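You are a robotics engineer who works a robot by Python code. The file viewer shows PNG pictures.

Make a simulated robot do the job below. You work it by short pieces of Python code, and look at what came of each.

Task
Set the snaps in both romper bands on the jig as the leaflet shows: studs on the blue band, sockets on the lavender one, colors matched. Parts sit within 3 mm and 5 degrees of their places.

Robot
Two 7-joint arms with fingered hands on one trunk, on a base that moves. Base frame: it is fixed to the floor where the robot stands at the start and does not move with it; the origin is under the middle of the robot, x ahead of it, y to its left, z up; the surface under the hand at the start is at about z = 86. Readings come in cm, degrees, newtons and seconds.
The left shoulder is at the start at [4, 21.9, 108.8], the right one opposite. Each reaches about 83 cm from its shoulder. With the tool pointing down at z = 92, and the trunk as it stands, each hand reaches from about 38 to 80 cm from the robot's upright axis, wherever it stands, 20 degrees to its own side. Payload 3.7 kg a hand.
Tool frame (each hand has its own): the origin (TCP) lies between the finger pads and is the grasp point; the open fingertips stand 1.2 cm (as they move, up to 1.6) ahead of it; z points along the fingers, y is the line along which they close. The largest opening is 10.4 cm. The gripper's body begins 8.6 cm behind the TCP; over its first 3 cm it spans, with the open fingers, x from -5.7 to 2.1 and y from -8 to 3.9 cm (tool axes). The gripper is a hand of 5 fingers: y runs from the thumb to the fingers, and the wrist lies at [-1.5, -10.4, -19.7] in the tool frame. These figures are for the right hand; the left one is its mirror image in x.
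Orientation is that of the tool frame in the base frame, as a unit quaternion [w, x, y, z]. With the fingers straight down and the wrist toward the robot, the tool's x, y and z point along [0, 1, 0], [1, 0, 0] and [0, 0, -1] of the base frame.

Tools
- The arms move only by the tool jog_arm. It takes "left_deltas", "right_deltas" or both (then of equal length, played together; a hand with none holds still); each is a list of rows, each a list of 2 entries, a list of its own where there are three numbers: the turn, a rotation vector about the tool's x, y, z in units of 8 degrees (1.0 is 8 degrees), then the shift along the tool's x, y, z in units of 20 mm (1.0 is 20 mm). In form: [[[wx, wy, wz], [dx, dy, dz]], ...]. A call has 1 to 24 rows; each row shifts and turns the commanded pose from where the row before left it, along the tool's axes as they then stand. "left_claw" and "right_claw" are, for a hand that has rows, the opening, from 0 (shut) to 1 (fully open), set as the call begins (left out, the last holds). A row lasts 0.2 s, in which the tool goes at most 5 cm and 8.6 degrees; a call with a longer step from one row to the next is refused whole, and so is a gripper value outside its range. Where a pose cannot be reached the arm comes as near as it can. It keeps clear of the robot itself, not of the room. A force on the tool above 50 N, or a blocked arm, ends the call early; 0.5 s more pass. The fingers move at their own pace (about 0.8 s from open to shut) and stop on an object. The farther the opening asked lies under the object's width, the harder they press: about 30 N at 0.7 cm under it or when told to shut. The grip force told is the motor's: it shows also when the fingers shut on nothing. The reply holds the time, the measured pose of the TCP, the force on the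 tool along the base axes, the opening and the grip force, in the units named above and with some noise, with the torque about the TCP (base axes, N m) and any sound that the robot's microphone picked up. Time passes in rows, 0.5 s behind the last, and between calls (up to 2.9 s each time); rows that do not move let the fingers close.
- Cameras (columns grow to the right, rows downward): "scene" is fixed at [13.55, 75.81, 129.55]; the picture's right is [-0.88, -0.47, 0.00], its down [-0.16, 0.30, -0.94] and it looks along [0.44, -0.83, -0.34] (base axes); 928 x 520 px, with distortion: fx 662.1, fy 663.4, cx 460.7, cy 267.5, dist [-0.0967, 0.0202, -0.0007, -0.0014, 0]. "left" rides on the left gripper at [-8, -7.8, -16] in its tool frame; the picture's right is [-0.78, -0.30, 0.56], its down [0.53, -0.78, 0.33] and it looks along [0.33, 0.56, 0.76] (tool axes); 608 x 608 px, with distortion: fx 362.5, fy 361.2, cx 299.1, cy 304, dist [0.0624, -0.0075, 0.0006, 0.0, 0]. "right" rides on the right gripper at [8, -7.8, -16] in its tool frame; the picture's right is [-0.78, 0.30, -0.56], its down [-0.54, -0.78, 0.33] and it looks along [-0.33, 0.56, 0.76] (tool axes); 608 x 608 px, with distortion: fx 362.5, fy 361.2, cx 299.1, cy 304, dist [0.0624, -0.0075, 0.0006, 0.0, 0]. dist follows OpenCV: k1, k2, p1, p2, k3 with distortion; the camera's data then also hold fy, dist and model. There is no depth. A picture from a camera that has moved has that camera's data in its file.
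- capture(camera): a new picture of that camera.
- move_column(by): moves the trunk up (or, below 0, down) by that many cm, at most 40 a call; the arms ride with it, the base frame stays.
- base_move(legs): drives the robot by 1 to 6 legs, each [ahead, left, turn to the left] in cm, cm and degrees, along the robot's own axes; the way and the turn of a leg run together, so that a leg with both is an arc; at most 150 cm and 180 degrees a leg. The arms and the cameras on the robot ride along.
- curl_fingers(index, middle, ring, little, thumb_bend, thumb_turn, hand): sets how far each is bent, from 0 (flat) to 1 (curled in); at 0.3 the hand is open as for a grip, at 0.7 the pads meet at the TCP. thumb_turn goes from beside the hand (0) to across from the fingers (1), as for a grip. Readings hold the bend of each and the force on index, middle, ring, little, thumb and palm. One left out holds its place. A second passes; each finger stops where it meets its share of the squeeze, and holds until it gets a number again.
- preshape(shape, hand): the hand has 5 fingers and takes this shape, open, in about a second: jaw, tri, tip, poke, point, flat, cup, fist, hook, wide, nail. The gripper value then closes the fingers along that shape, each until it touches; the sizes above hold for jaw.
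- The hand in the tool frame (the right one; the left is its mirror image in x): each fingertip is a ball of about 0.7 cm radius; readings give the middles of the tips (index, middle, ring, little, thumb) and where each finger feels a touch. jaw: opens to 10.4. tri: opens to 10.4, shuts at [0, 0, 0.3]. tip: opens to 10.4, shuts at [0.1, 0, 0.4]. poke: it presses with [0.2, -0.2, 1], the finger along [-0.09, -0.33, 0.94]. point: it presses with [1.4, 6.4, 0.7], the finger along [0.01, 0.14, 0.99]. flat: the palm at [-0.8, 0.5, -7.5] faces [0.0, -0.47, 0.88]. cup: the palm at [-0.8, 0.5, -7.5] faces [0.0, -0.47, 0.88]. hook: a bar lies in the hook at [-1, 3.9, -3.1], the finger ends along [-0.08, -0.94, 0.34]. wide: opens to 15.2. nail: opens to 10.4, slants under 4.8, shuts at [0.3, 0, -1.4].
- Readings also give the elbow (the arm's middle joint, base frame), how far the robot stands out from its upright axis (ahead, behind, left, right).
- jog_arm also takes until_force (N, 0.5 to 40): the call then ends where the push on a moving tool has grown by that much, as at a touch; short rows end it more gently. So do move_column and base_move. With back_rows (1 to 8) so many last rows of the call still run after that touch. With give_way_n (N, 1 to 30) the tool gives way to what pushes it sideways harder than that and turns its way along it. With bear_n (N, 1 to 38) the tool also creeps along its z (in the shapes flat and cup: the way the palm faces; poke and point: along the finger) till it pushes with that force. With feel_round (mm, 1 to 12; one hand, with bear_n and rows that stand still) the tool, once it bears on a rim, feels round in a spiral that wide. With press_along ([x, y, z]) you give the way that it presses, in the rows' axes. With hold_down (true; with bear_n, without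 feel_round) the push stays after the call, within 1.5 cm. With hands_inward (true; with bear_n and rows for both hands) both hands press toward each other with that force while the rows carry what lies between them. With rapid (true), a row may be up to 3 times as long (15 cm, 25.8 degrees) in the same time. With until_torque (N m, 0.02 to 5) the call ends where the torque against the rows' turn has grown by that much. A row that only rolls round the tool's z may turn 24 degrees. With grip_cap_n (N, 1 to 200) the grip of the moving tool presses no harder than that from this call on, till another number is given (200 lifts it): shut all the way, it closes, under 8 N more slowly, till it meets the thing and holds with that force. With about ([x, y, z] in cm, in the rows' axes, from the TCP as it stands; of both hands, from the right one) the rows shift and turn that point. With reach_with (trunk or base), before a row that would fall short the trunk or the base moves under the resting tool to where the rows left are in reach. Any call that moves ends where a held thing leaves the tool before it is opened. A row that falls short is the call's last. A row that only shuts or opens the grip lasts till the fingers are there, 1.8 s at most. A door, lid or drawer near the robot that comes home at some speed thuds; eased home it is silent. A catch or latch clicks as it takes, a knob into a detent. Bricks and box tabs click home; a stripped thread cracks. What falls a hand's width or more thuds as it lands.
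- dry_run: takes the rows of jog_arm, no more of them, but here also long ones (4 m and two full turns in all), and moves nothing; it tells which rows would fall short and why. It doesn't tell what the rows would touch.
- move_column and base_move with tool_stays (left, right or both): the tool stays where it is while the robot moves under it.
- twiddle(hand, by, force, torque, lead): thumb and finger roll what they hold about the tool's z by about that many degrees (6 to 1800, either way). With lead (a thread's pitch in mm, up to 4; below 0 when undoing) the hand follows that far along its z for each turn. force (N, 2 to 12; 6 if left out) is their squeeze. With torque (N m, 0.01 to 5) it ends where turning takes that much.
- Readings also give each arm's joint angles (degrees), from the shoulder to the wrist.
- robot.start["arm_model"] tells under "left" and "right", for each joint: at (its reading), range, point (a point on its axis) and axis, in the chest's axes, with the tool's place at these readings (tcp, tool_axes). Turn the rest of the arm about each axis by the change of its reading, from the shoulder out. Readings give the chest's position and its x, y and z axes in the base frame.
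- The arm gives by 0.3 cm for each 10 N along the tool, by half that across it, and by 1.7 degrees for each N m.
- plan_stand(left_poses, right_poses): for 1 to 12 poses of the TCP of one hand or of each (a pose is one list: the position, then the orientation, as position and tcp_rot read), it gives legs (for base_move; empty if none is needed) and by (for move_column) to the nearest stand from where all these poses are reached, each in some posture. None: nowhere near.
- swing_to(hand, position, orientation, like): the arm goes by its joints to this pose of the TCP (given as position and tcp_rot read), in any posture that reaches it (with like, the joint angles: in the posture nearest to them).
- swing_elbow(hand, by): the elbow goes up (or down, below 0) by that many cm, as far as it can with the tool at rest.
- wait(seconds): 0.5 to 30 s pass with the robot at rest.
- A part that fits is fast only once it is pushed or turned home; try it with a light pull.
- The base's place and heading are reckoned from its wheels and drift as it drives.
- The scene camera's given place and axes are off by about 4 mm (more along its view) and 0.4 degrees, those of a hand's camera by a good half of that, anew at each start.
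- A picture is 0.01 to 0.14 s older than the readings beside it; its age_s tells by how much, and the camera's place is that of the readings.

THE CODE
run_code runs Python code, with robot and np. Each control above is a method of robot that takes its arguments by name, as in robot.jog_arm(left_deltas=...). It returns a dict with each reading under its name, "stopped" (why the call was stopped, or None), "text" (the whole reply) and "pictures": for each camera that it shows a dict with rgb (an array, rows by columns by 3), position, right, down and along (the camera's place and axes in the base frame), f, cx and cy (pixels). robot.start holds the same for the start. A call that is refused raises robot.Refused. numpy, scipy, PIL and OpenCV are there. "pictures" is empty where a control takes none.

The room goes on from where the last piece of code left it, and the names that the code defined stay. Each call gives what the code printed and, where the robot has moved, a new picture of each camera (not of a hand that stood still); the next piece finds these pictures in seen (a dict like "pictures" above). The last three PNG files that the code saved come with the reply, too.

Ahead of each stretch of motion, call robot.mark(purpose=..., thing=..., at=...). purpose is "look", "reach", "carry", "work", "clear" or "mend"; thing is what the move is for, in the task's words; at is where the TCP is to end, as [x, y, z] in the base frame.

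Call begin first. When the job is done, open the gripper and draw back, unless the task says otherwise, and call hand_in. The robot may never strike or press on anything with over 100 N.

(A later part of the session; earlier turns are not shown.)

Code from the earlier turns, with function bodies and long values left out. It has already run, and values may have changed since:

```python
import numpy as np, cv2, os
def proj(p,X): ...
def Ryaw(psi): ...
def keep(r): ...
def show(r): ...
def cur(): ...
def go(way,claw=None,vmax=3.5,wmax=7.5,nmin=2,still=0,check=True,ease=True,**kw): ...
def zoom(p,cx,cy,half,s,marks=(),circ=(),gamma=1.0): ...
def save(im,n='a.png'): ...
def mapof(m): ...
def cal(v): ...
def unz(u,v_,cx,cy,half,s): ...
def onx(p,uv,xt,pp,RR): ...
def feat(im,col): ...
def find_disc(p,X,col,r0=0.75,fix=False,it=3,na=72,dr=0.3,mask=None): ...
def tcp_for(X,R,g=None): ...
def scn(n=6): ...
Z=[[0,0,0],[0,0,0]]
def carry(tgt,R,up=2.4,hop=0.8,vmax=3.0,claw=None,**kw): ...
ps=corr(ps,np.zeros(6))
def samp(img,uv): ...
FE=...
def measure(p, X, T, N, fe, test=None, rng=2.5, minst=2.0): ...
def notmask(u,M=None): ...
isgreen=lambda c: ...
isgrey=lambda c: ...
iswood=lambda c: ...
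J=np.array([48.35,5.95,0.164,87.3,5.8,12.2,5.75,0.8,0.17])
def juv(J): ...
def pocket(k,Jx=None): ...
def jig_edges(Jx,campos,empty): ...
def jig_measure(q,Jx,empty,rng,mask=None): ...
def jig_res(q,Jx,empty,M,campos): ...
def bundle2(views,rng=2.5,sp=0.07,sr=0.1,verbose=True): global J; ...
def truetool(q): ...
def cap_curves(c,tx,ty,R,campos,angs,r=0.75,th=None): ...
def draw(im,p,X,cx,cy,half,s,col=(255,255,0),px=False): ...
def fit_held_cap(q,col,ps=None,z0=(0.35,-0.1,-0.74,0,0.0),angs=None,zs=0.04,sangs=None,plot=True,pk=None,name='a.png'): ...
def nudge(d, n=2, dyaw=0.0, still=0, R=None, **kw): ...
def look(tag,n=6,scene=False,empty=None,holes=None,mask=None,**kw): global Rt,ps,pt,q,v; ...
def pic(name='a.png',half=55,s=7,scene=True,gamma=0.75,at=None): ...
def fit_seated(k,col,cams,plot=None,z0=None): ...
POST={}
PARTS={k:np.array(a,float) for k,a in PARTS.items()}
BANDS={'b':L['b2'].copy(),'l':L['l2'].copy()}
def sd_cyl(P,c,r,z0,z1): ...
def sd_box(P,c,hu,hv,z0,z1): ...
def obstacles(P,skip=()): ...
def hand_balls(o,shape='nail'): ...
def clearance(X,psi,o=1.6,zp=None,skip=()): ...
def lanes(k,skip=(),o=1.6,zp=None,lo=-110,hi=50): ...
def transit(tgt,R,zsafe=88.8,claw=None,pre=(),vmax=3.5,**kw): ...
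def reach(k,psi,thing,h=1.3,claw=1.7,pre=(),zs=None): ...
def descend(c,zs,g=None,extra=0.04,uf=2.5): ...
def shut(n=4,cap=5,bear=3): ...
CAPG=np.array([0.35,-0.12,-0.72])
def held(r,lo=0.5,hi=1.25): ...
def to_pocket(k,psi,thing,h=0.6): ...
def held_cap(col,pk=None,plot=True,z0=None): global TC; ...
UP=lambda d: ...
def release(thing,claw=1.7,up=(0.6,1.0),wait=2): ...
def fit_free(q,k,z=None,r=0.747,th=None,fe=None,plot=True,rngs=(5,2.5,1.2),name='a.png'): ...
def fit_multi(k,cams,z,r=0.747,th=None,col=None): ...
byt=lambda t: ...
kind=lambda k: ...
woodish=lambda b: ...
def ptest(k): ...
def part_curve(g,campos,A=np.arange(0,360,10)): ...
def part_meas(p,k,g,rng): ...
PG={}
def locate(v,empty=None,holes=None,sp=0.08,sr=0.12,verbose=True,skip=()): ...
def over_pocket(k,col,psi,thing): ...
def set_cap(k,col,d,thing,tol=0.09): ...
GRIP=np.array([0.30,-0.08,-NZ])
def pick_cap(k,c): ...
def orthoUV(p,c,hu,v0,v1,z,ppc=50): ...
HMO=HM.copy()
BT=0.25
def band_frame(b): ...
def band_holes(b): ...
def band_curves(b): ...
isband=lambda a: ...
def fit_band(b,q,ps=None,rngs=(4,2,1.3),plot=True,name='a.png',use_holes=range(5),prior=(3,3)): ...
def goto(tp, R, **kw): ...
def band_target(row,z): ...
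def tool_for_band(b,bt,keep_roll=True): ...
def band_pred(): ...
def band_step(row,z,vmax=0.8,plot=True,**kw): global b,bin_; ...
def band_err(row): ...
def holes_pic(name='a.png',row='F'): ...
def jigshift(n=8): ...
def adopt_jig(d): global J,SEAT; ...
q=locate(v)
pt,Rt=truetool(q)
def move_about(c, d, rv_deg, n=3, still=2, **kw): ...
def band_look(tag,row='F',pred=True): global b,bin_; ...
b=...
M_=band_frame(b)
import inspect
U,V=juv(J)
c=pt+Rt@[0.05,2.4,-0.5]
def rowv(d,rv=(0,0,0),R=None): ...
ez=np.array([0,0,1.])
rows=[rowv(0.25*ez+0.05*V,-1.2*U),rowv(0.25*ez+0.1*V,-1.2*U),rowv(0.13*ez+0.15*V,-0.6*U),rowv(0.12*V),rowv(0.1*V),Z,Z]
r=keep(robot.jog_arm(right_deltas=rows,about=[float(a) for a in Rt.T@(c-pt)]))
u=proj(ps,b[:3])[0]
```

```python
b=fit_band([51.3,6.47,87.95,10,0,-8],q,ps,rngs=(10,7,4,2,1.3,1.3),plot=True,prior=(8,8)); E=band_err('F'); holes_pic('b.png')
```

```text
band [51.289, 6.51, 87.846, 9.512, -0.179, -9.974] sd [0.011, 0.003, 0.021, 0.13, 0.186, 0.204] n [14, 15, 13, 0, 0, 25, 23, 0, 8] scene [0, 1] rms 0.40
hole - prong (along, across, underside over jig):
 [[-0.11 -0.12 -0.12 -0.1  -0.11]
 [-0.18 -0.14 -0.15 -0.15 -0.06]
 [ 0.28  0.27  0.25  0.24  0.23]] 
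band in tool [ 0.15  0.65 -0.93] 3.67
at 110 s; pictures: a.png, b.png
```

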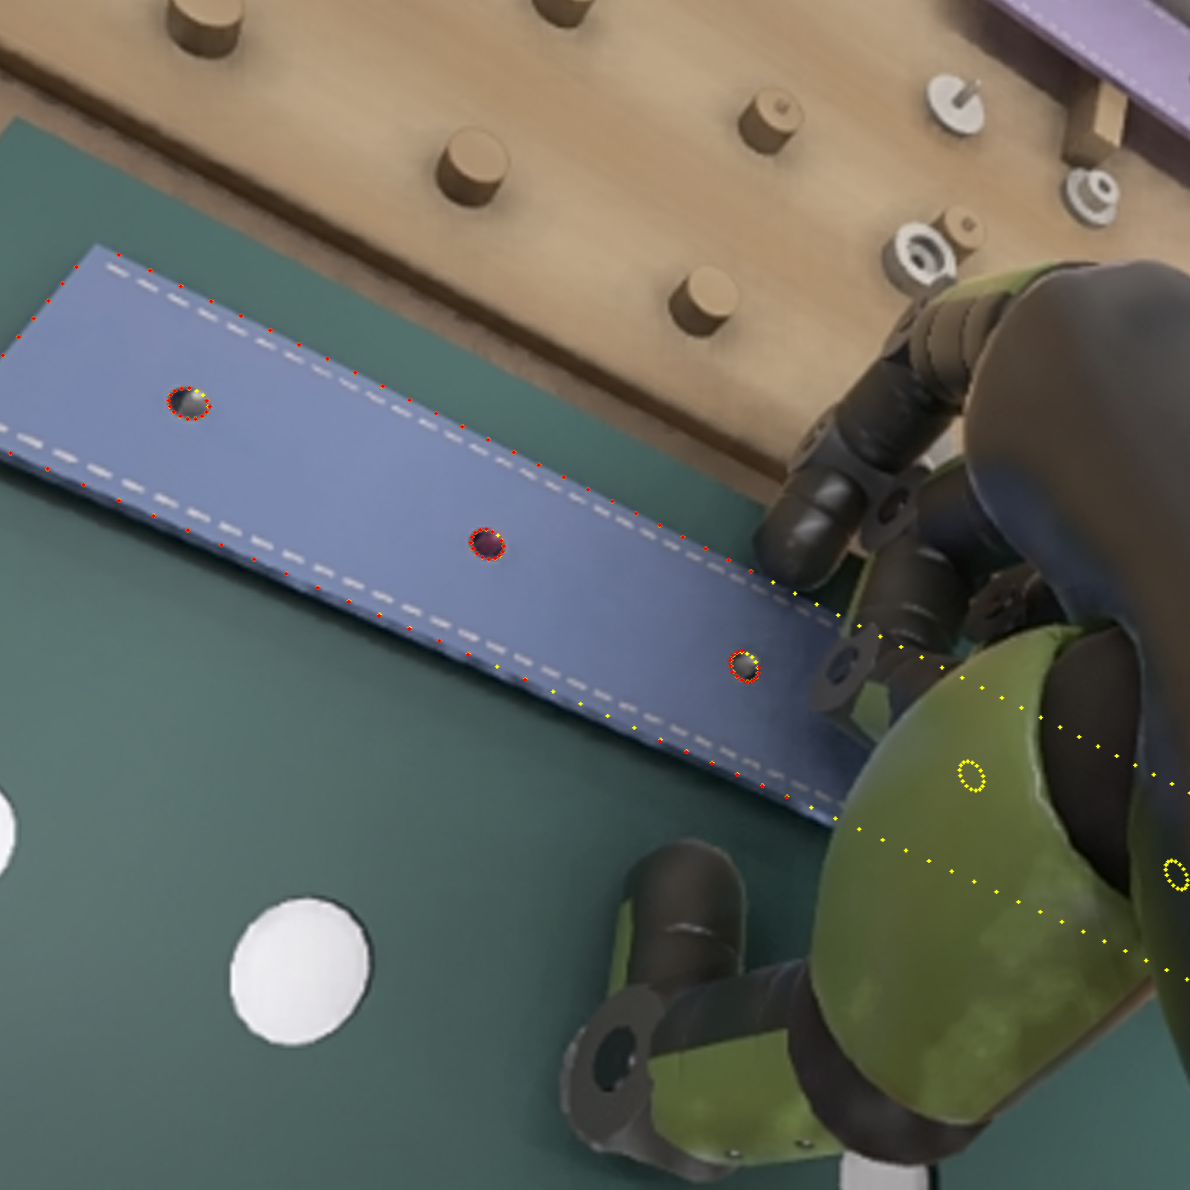

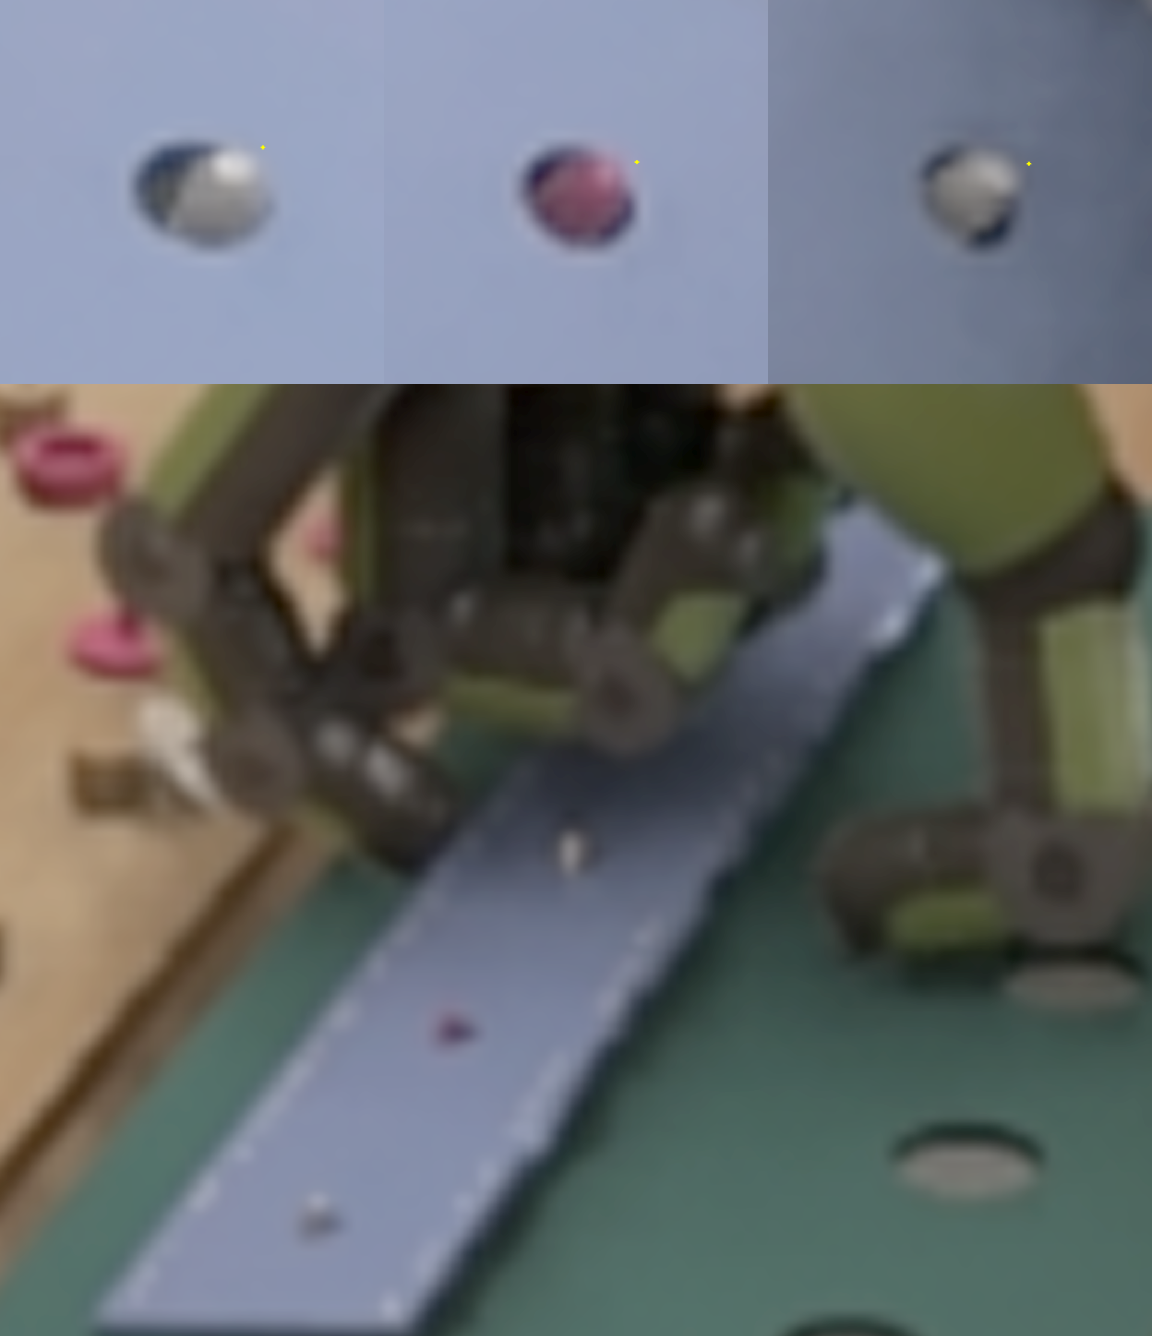

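```python
robot.mark(purpose='clear',thing='blue band',at=[float(a) for a in pt+0.6*V+[0,0,0.4]])
rows=[rowv(0.12*ez+0.18*V),rowv(0.08*ez+0.22*V),rowv(0.1*ez+0.2*V),rowv(0.2*ez+0.05*V)]
r=keep(robot.jog_arm(right_deltas=rows)); show(r)
look('m2',n=8,scene=True,mask=HMO,sp=0.15,sr=0.3)
b=fit_band([51.42,6.47,87.62,9.4,0,-1],q,ps,rngs=(10,7,4,2,1.3,1.3),plot=True,prior=(8,8)); E=band_err('F'); holes_pic('b.png')
```

```text
t 111.7 pos [51.26, 6.59, 87.23] F [0.2, -0.4, 1.0] M [0.0, -0.02, 0.0] open 4.26 grip 0.0 ff [0.9, 0.0, 0.0, 0.0, 0.0, 0.0] tips [0.12, 2.89, -1.32] [0.13, -2.93, -1.48] q [106.2, 52.8, -113.2, 121.0, -122.5, 61.4, -95.7] stopped None
    right_touch : [[0.4, 2.57, -0.49], None, None, None, None]
    right joints allow a turn about the tool's z of : [310.0, -40.0]
locate n 182 5 7 rms 0.89 [0.081, -0.025, 0.022, -0.002, -0.049, -0.047]
tool [51.271, 6.503, 87.096] yaw 5.83 tilt [-1.78  6.36]
band [51.244, 6.504, 87.581, 9.383, 0.071, -0.205] sd [0.011, 0.004, 0.023, 0.111, 0.225, 0.297] n [14, 14, 13, 0, 0, 27, 31, 0, 8] scene [0, 1] rms 0.90
hole - prong (along, across, underside over jig):
 [[-0.11 -0.12 -0.12 -0.11 -0.11]
 [-0.21 -0.18 -0.2  -0.2  -0.12]
 [-0.02 -0.02 -0.01 -0.01 -0.  ]] 
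band in tool [ 0.06 -0.04 -0.48] 3.55
at 112 s; pictures: scene, right, a.png, b.png
```

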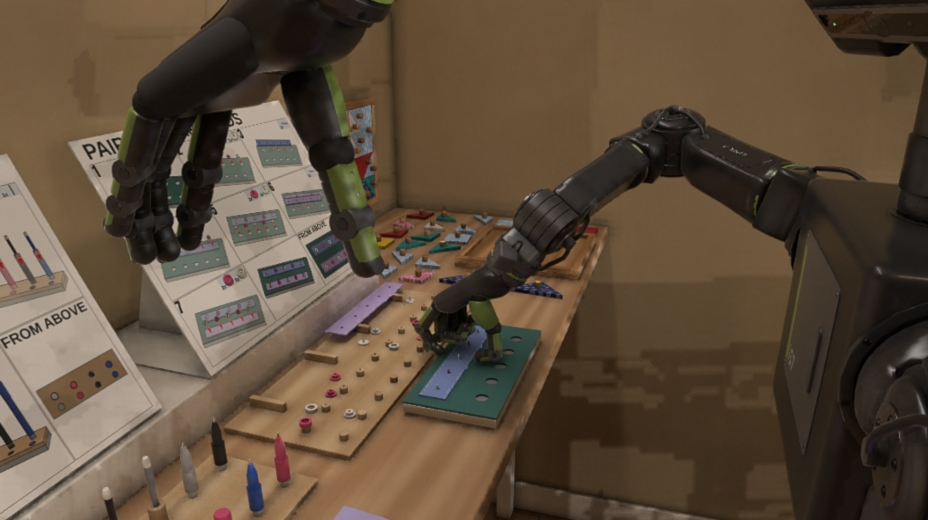

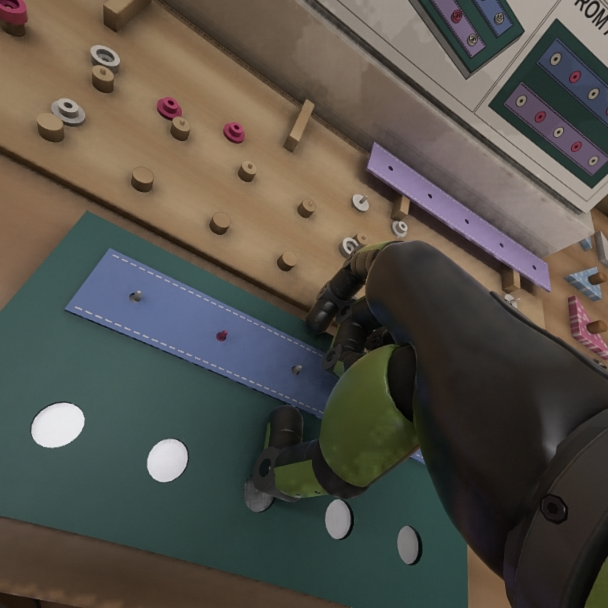

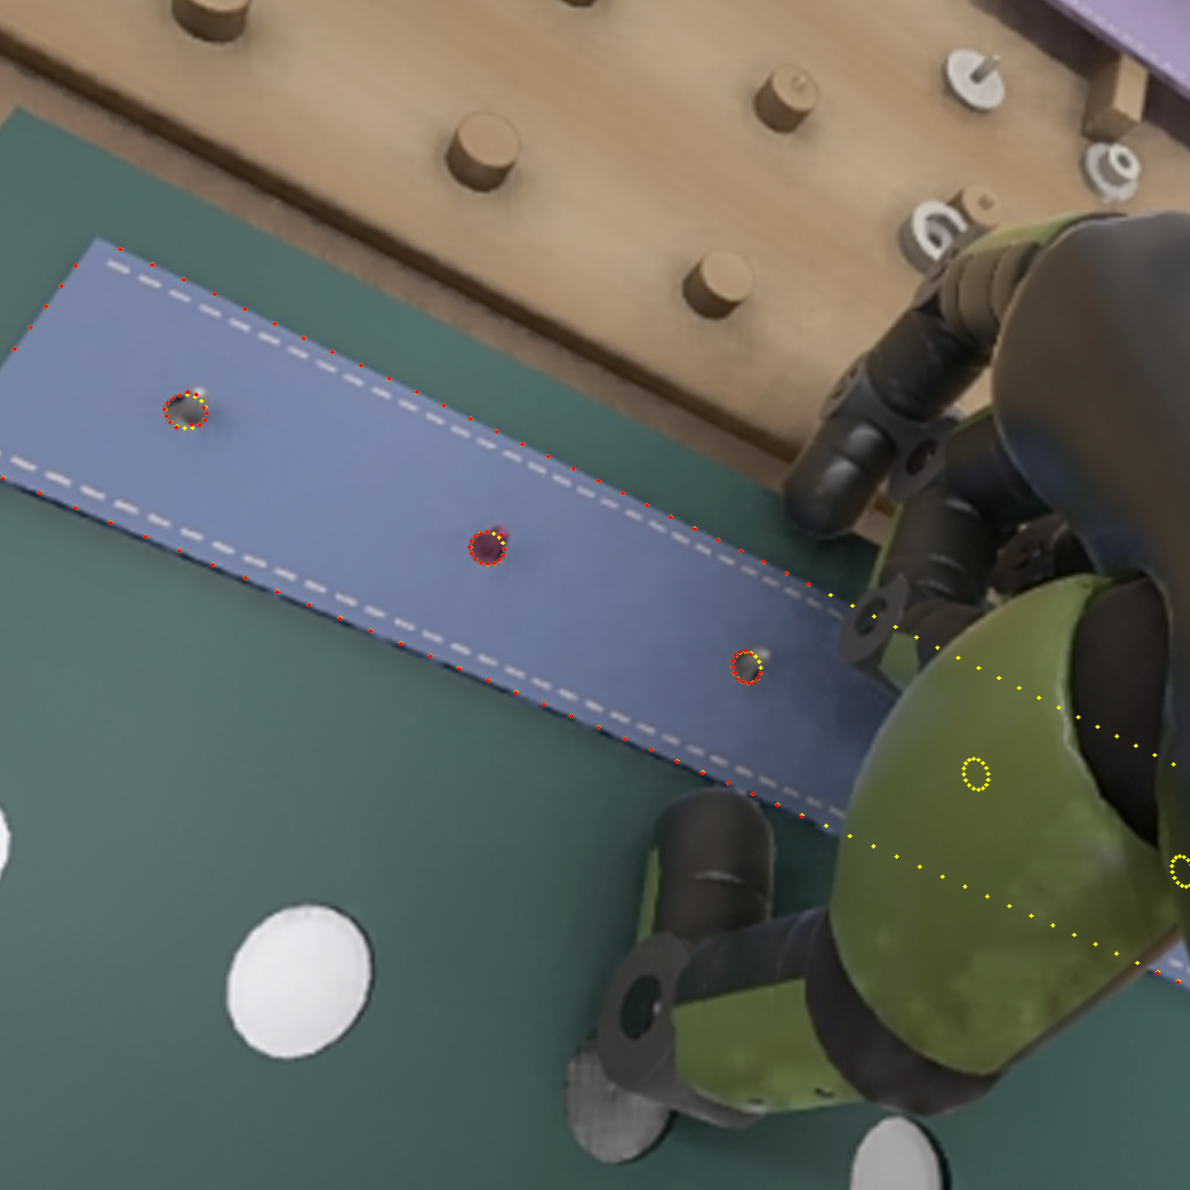

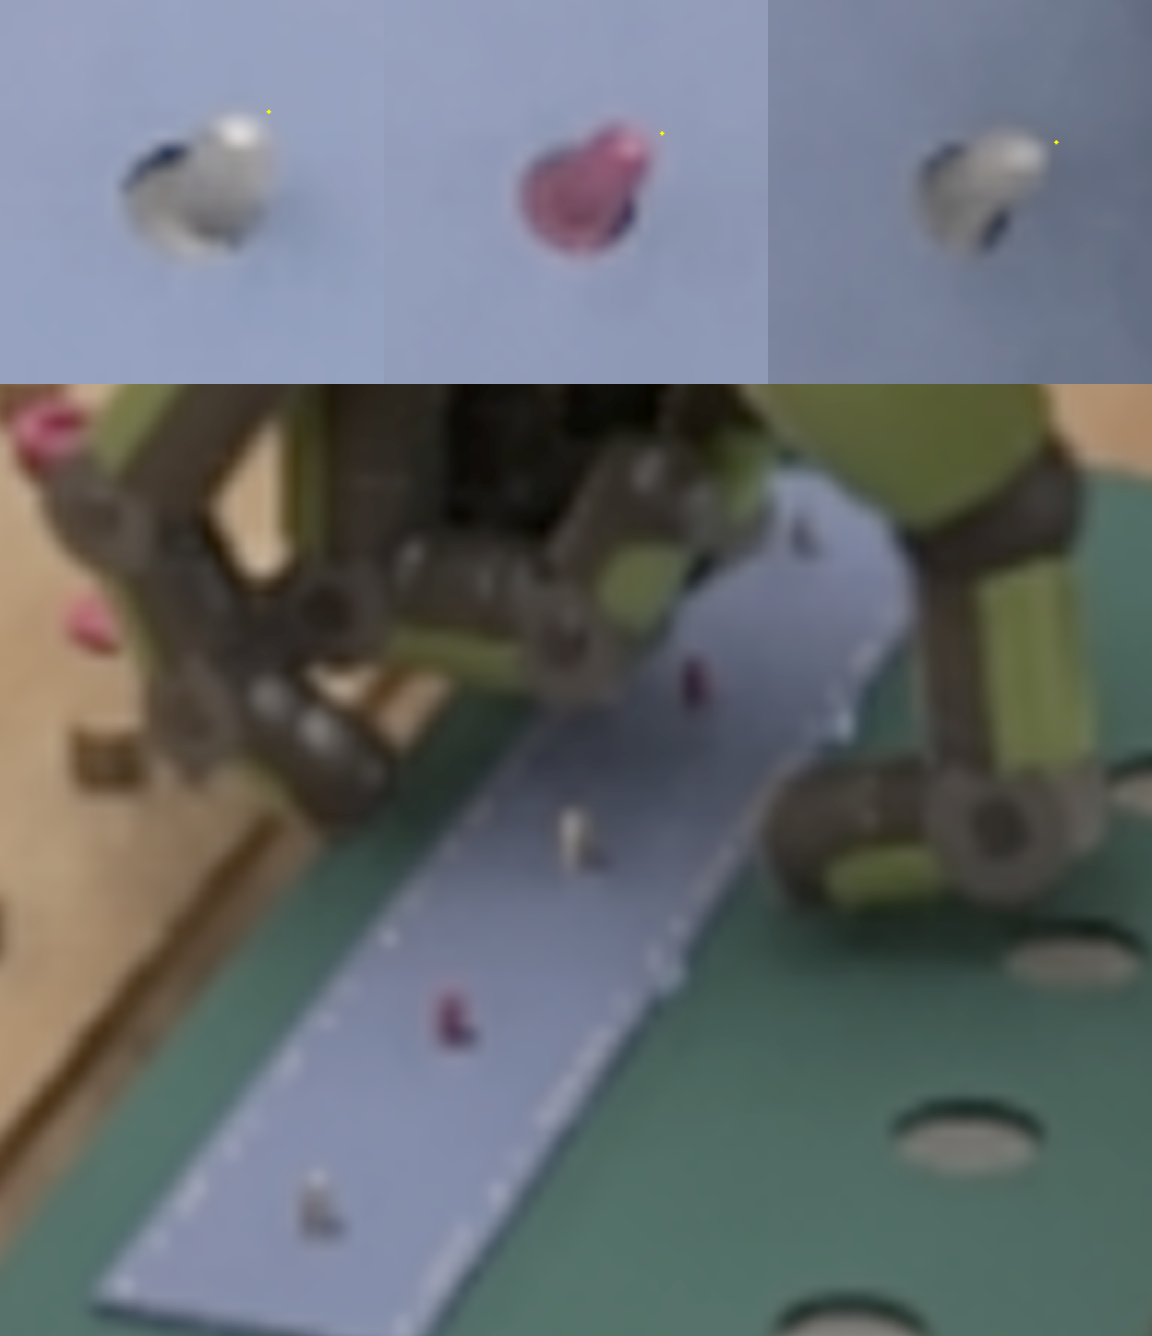

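```python
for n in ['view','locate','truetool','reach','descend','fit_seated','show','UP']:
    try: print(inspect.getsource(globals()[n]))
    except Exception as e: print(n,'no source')
p_=scn(12)
save(zoom(p_,220,235,130,5,gamma=0.9),'a.png')
save(zoom(q,510,100,100,6,gamma=0.9),'b.png')
# close view of studs and sockets from stored views
ims=[]
for tag,k in [('w3 down','sw0'),('p2 down','sp0'),('p2 down','sp1'),('w3 down','kw0'),('p2 down','kw0'),('p2 down','sw0')]:
    vv=byt(tag); 
    print(type(vv), list(vv.keys()) if isinstance(vv,dict) else None); break
```

```text
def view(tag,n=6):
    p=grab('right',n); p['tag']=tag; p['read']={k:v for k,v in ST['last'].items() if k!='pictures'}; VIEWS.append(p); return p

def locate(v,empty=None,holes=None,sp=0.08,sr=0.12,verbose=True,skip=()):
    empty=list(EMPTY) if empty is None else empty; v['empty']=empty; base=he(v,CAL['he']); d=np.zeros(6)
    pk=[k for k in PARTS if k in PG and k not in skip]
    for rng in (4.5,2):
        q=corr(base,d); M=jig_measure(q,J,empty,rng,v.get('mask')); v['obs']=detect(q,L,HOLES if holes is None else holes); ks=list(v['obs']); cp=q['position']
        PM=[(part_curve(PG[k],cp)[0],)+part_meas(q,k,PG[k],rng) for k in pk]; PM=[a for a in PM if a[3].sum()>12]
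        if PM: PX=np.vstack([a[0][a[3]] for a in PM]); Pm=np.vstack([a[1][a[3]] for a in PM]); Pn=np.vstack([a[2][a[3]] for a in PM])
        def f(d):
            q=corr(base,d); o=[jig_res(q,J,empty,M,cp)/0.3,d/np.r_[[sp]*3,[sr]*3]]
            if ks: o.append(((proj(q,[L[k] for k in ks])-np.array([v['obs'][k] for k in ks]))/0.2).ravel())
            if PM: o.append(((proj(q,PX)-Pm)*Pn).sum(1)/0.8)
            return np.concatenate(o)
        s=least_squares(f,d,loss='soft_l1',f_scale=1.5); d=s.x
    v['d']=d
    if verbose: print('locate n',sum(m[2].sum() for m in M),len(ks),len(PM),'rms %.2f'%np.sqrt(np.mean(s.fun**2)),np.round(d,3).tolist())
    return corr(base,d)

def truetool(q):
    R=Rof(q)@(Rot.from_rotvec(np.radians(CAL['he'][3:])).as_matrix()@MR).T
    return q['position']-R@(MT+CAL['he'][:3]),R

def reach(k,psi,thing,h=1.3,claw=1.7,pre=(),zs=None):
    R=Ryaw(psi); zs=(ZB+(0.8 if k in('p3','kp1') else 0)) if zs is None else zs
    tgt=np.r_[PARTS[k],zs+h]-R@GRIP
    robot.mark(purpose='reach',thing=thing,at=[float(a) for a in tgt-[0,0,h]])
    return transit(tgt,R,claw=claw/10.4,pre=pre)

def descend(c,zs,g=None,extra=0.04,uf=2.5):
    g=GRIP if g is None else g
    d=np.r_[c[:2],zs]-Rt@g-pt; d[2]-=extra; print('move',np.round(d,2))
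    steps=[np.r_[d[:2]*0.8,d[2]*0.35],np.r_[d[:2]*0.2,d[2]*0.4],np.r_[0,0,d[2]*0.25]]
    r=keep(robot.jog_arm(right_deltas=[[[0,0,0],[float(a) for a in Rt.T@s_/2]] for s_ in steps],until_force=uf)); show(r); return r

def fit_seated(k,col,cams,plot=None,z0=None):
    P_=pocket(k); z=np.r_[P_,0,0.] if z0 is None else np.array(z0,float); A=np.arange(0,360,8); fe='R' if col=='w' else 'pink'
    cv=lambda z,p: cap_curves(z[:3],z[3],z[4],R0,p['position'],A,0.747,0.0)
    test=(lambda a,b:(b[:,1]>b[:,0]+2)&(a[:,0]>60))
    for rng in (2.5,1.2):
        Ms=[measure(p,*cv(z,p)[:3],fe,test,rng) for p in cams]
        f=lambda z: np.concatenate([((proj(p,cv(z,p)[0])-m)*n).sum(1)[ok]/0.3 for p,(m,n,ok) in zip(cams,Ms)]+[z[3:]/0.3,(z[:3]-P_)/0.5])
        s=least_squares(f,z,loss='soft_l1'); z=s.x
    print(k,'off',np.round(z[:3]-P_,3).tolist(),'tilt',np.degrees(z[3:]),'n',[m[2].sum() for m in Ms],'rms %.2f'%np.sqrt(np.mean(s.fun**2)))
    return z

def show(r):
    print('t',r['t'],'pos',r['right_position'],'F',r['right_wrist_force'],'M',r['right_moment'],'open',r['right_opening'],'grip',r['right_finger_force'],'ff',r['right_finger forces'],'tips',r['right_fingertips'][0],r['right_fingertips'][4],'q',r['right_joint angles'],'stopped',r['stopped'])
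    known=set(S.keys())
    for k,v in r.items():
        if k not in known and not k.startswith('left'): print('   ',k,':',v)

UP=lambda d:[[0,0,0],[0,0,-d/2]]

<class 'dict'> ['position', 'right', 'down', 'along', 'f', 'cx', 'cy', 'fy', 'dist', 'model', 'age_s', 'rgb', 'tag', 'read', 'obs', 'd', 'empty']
at 112 s; pictures: a.png, b.png
```

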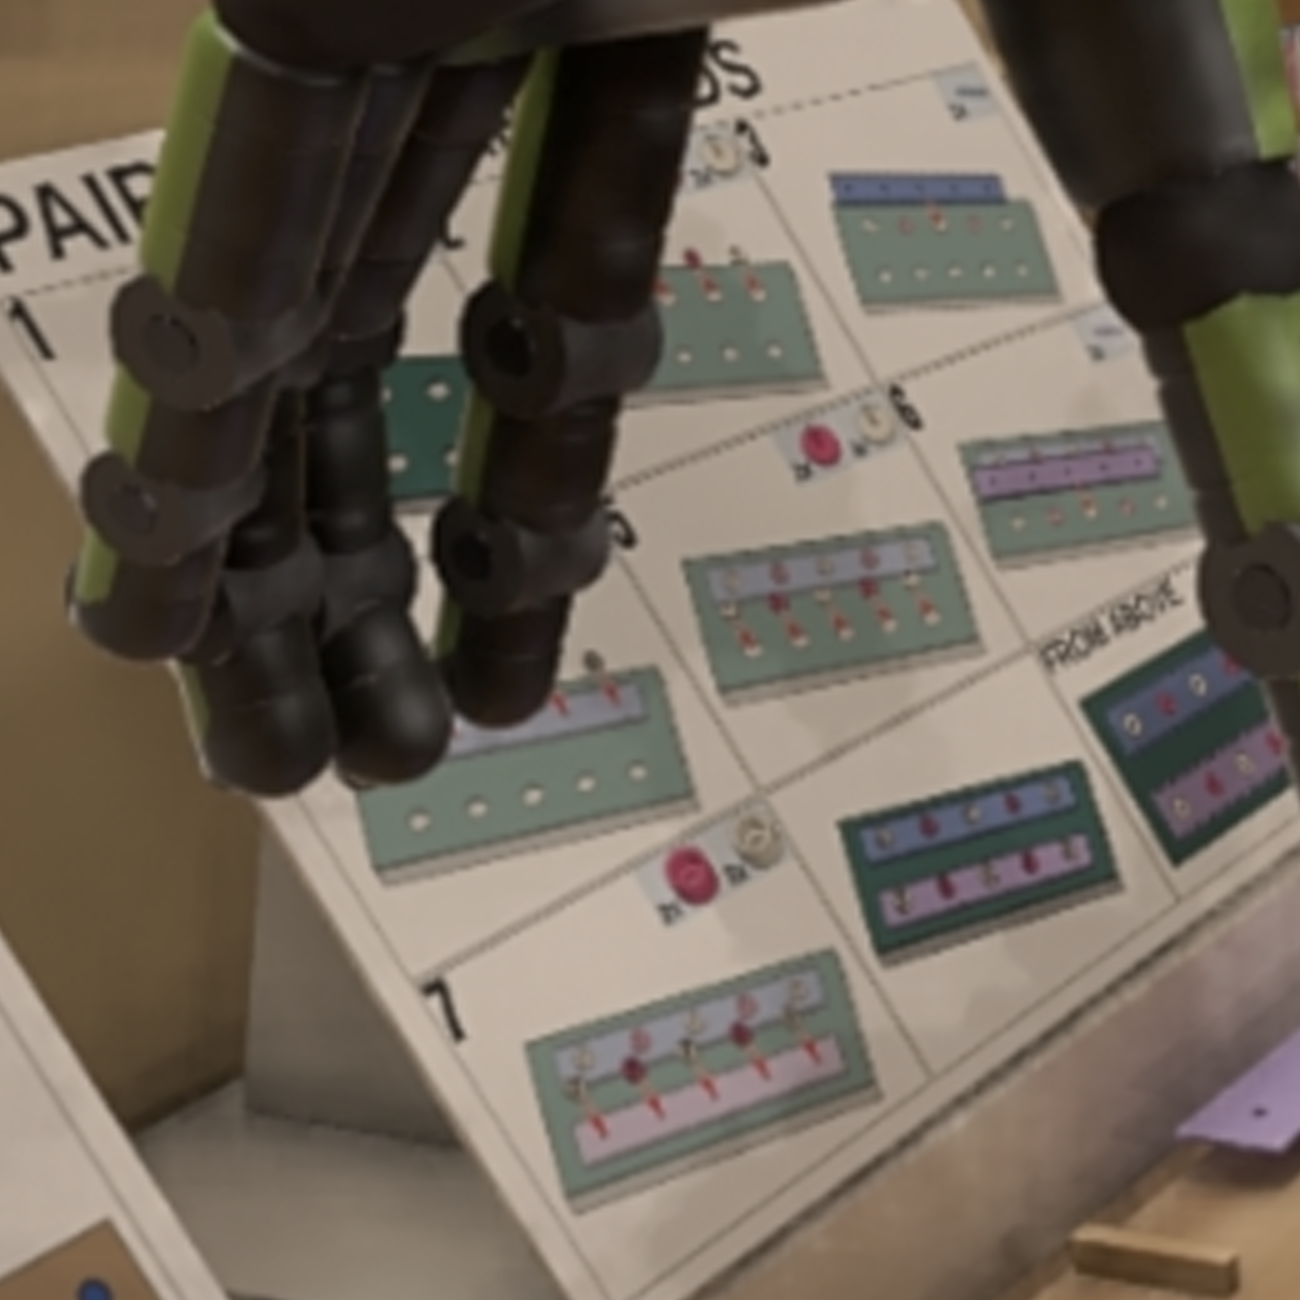

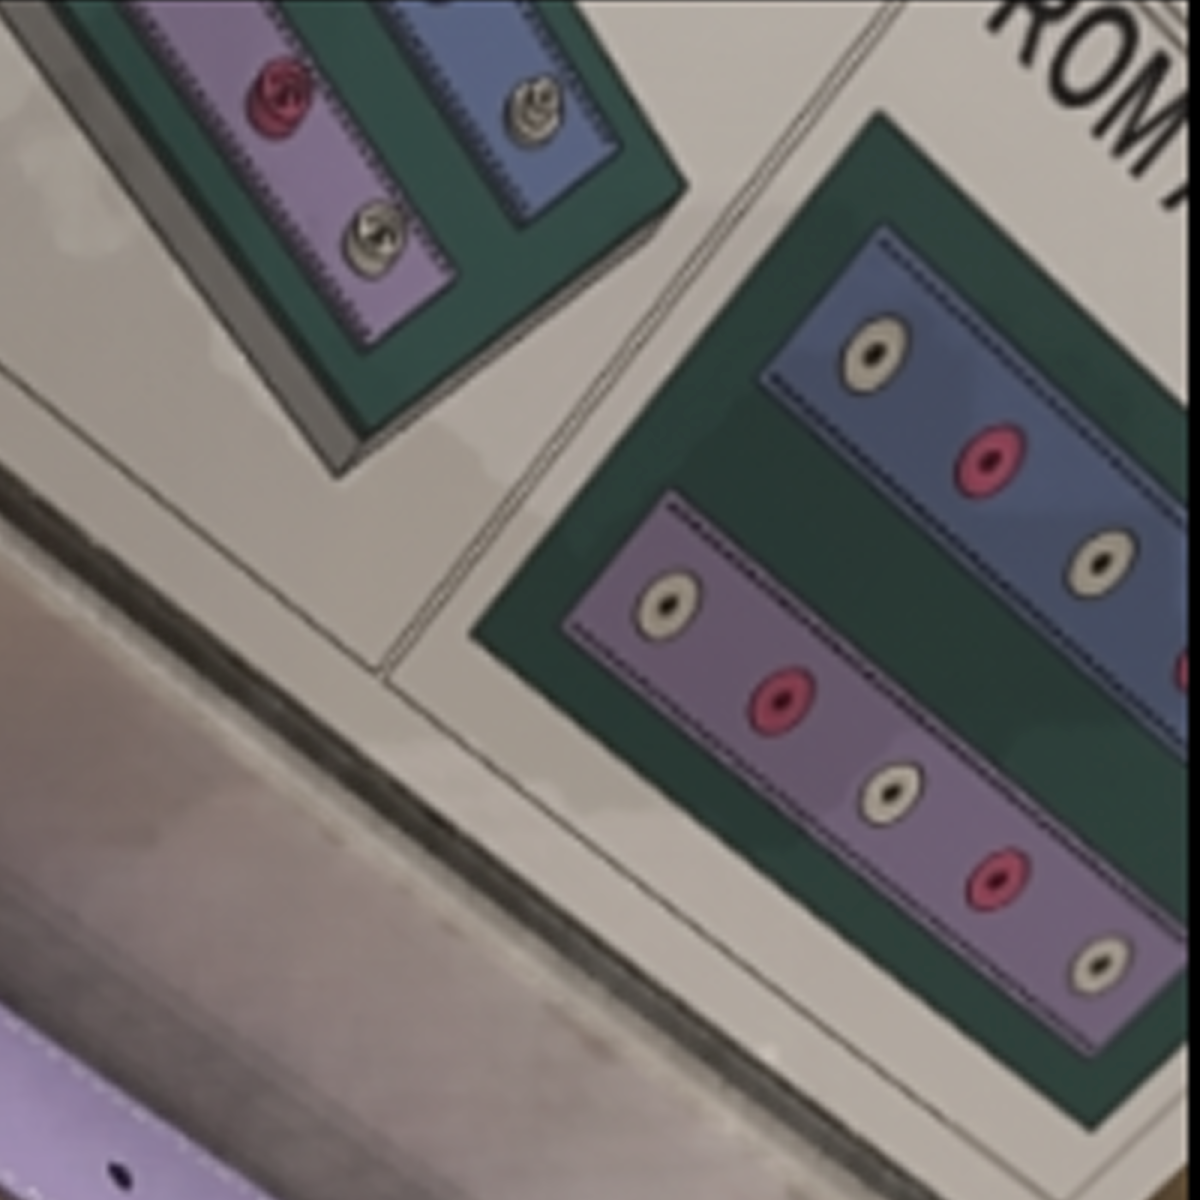

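```python
BANDS.pop('b',None); BB=b.copy()
for k,skip in [('sw0',()),('sp0',('sw0',)),('sp1',('sw0',)),('sp1',('sw0','sp0')),('sw1',()),('sw2',())]:
    res_=[(psi,)+clearance(PARTS[k],psi,1.6,None,tuple(skip)+(k,)) for psi in range(-102,52,6)]
    print(k,skip,' '.join('%d:%.2f%s'%(a,c,'' if c>0.15 else '('+n+')') for a,c,n in res_))
print(GRIP,CAPG,POST)
print(FE.keys())
```

```text
sw0 () -102:0.52 -96:0.64 -90:0.75 -84:0.70 -78:0.35 -72:0.06(n0) -66:-0.15(n0) -60:-0.23(n0) -54:-0.15(n0) -48:0.06(n0) -42:0.18 -36:0.03(n1) -30:-0.12(n1) -24:-0.28(n1) -18:-0.43(n1) -12:-0.59(n1) -6:-0.75(n1) 0:-0.77(n1) 6:-0.77(n1) 12:-0.77(n1) 18:-0.77(n1) 24:-0.77(n1) 30:-0.77(n1) 36:-0.62(n1) 42:-0.46(n1) 48:-0.31(n1)
sp0 ('sw0',) -102:-0.48(f2) -96:-0.32(f2) -90:-0.21(kw0) -84:-0.21(kw0) -78:-0.19(f1) -72:-0.45(f1) -66:-0.53(f1) -60:-0.72(f1) -54:-0.51(f1) -48:-0.42(f1) -42:-0.14(f1) -36:0.18 -30:0.50 -24:0.73 -18:0.60 -12:0.46 -6:0.32 0:0.17 6:0.02(f2) 12:-0.13(f2) 18:-0.29(f2) 24:-0.44(f2) 30:-0.60(f2) 36:-0.76(f2) 42:-0.77(f2) 48:-0.77(f2)
sp1 ('sw0',) -102:0.68 -96:0.93 -90:0.84 -84:0.56 -78:0.23 -72:-0.06(sp0) -66:-0.23(sp0) -60:-0.25(sp0) -54:-0.24(sp0) -48:-0.33(f2) -42:-0.49(f2) -36:-0.75(f2) -30:-0.59(f2) -24:-0.40(f2) -18:-0.12(f2) -12:0.21 -6:0.54 0:0.87 6:0.72 12:0.43 18:0.14(f3) 24:-0.14(f3) 30:-0.41(f3) 36:-0.56(f3) 42:-0.81(f3) 48:-0.68(f3)
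sp1 ('sw0', 'sp0') -102:0.68 -96:0.93 -90:1.16 -84:1.24 -78:0.92 -72:0.60 -66:0.29 -60:0.01(block1) -54:-0.15(block1) -48:-0.33(f2) -42:-0.49(f2) -36:-0.75(f2) -30:-0.59(f2) -24:-0.40(f2) -18:-0.12(f2) -12:0.21 -6:0.54 0:0.87 6:0.72 12:0.43 18:0.14(f3) 24:-0.14(f3) 30:-0.41(f3) 36:-0.56(f3) 42:-0.81(f3) 48:-0.68(f3)
sw1 () -102:-0.16(block2) -96:-0.04(block2) -90:-0.34(w0) -84:-0.63(w0) -78:-0.58(w0) -72:-0.26(w0) -66:0.12(w0) -60:0.31 -54:0.25 -48:-0.03(bandl) -42:-0.25(bandl) -36:-0.43(bandl) -30:-0.65(bandl) -24:-0.69(bandl) -18:-0.71(bandl) -12:-0.71(bandl) -6:-0.71(bandl) 0:-0.71(bandl) 6:-0.71(bandl) 12:-0.74(block2) 18:-0.94(block2) 24:-1.06(block2) 30:-0.99(block2) 36:-0.84(block2) 42:-0.71(block2) 48:-0.68(bandl)
sw2 () -102:-0.45(f8) -96:-0.43(f8) -90:-0.27(kw2) -84:-0.28(kw2) -78:-0.28(kw2) -72:-0.23(kw2) -66:-0.12(kw2) -60:0.10(kw2) -54:-0.05(f9) -48:-0.20(f9) -42:-0.35(f9) -36:-0.51(f9) -30:-0.67(f9) -24:-0.76(f9) -18:-0.76(f9) -12:-0.76(f9) -6:-0.76(f9) 0:-0.76(f9) 6:-0.70(f9) 12:-0.55(n9) 18:-0.58(n9) 24:-0.57(n9) 30:-0.49(n9) 36:-0.26(n9) 42:0.05(n9) 48:0.34
[ 0.3  -0.08 -0.46] [ 0.35 -0.12 -0.72] {'n0': array([54.51, 27.48,  0.  ]), 'f0': array([59.26, 28.25,  0.  ]), 'n1': array([55.22, 23.06,  0.  ]), 'f1': array([59.98, 23.83,  0.  ]), 'n2': array([55.93, 18.64,  0.  ]), 'f2': array([60.69, 19.41,  0.  ]), 'n3': array([56.65, 14.21,  0.  ]), 'f3': array([61.41, 14.98,  0.  ]), 'n4': array([57.36,  9.79,  0.  ]), 'f4': array([62.12, 10.56,  0.  ]), 'n5': array([58.08,  5.37,  0.  ]), 'f5': array([62.83,  6.14,  0.  ]), 'n6': array([58.79,  0.95,  0.  ]), 'f6': array([63.55,  1.71,  0.  ]), 'n7': array([59.5 , -3.48,  0.  ]), 'f7': array([64.26, -2.71,  0.  ]), 'n8': array([60.22, -7.9 ,  0.  ]), 'f8': array([64.98, -7.13,  0.  ]), 'n9': array([ 60.93,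 -12.32,   0.  ]), 'f9': array([ 65.69, -11.55,   0.  ])}
dict_keys(['lum', 'R', 'B', 'green', 'pink', 'nR', 'dark', 'BR', 'nG'])
at 112 s; pictures: none, as the robot has not moved
```

```python
p,Rc=cur()
robot.mark(purpose='clear',thing='blue band',at=[float(a) for a in p+[0,0,2.0]])
r=go([(p+[0,0,1.2],Rc),(p+[0,0.3,2.1],Ryaw(0))],vmax=1.2,wmax=5,ease=False)
r=reach('sw0',-86,'white stud')
look('sw0 above',scene=True,skip=['sw0'])
c=PG['sw0'][:3]; u=proj(q,c)[0]; a=zoom(q,u[0],u[1],45,12,gamma=0.75); save(a,'a.png'); print(Rt.T@(c-pt))
u=proj(ps,BB[:3])[0]; save(zoom(ps,u[0],u[1],60,10,gamma=0.75),'b.png')
```

```text
t 112.8 pos [51.32, 6.84, 89.35] F [-0.4, 1.1, -0.1] M [-0.03, 0.01, -0.01] open 4.23 grip 0.2 ff [0.0, 0.1, 0.1, 0.2, 0.0, 0.0] tips [0.12, 2.73, -1.4] [0.17, -2.91, -1.53] q [109.5, 46.5, -112.3, 120.9, -120.5, 73.2, -89.8] stopped None
    right joints allow a turn about the tool's z of : [300.0, -50.0]
t 115.8 pos [56.46, 23.22, 87.4] F [-0.5, -0.8, 0.5] M [0.0, -0.01, 0.02] open 1.65 grip 0.1 ff [0.1, 0.1, 0.0, 0.0, 0.1, 0.1] tips [0.35, 1.51, -1.3] [0.21, -1.69, -1.46] q [94.2, -13.9, -106.0, 36.8, -96.7, 112.8, -39.6] stopped None
    right joints allow a turn about the tool's z of : [10.0, -140.0]
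locate n 81 2 13 rms 0.64 [0.152, 0.037, -0.041, -0.041, 0.033, -0.056]
tool [56.736, 23.162, 87.278] yaw -85.82 tilt [-0.05 -0.15]
[ 0.13 -0.25  0.66]
at 116 s; pictures: scene, right, a.png, b.png
```

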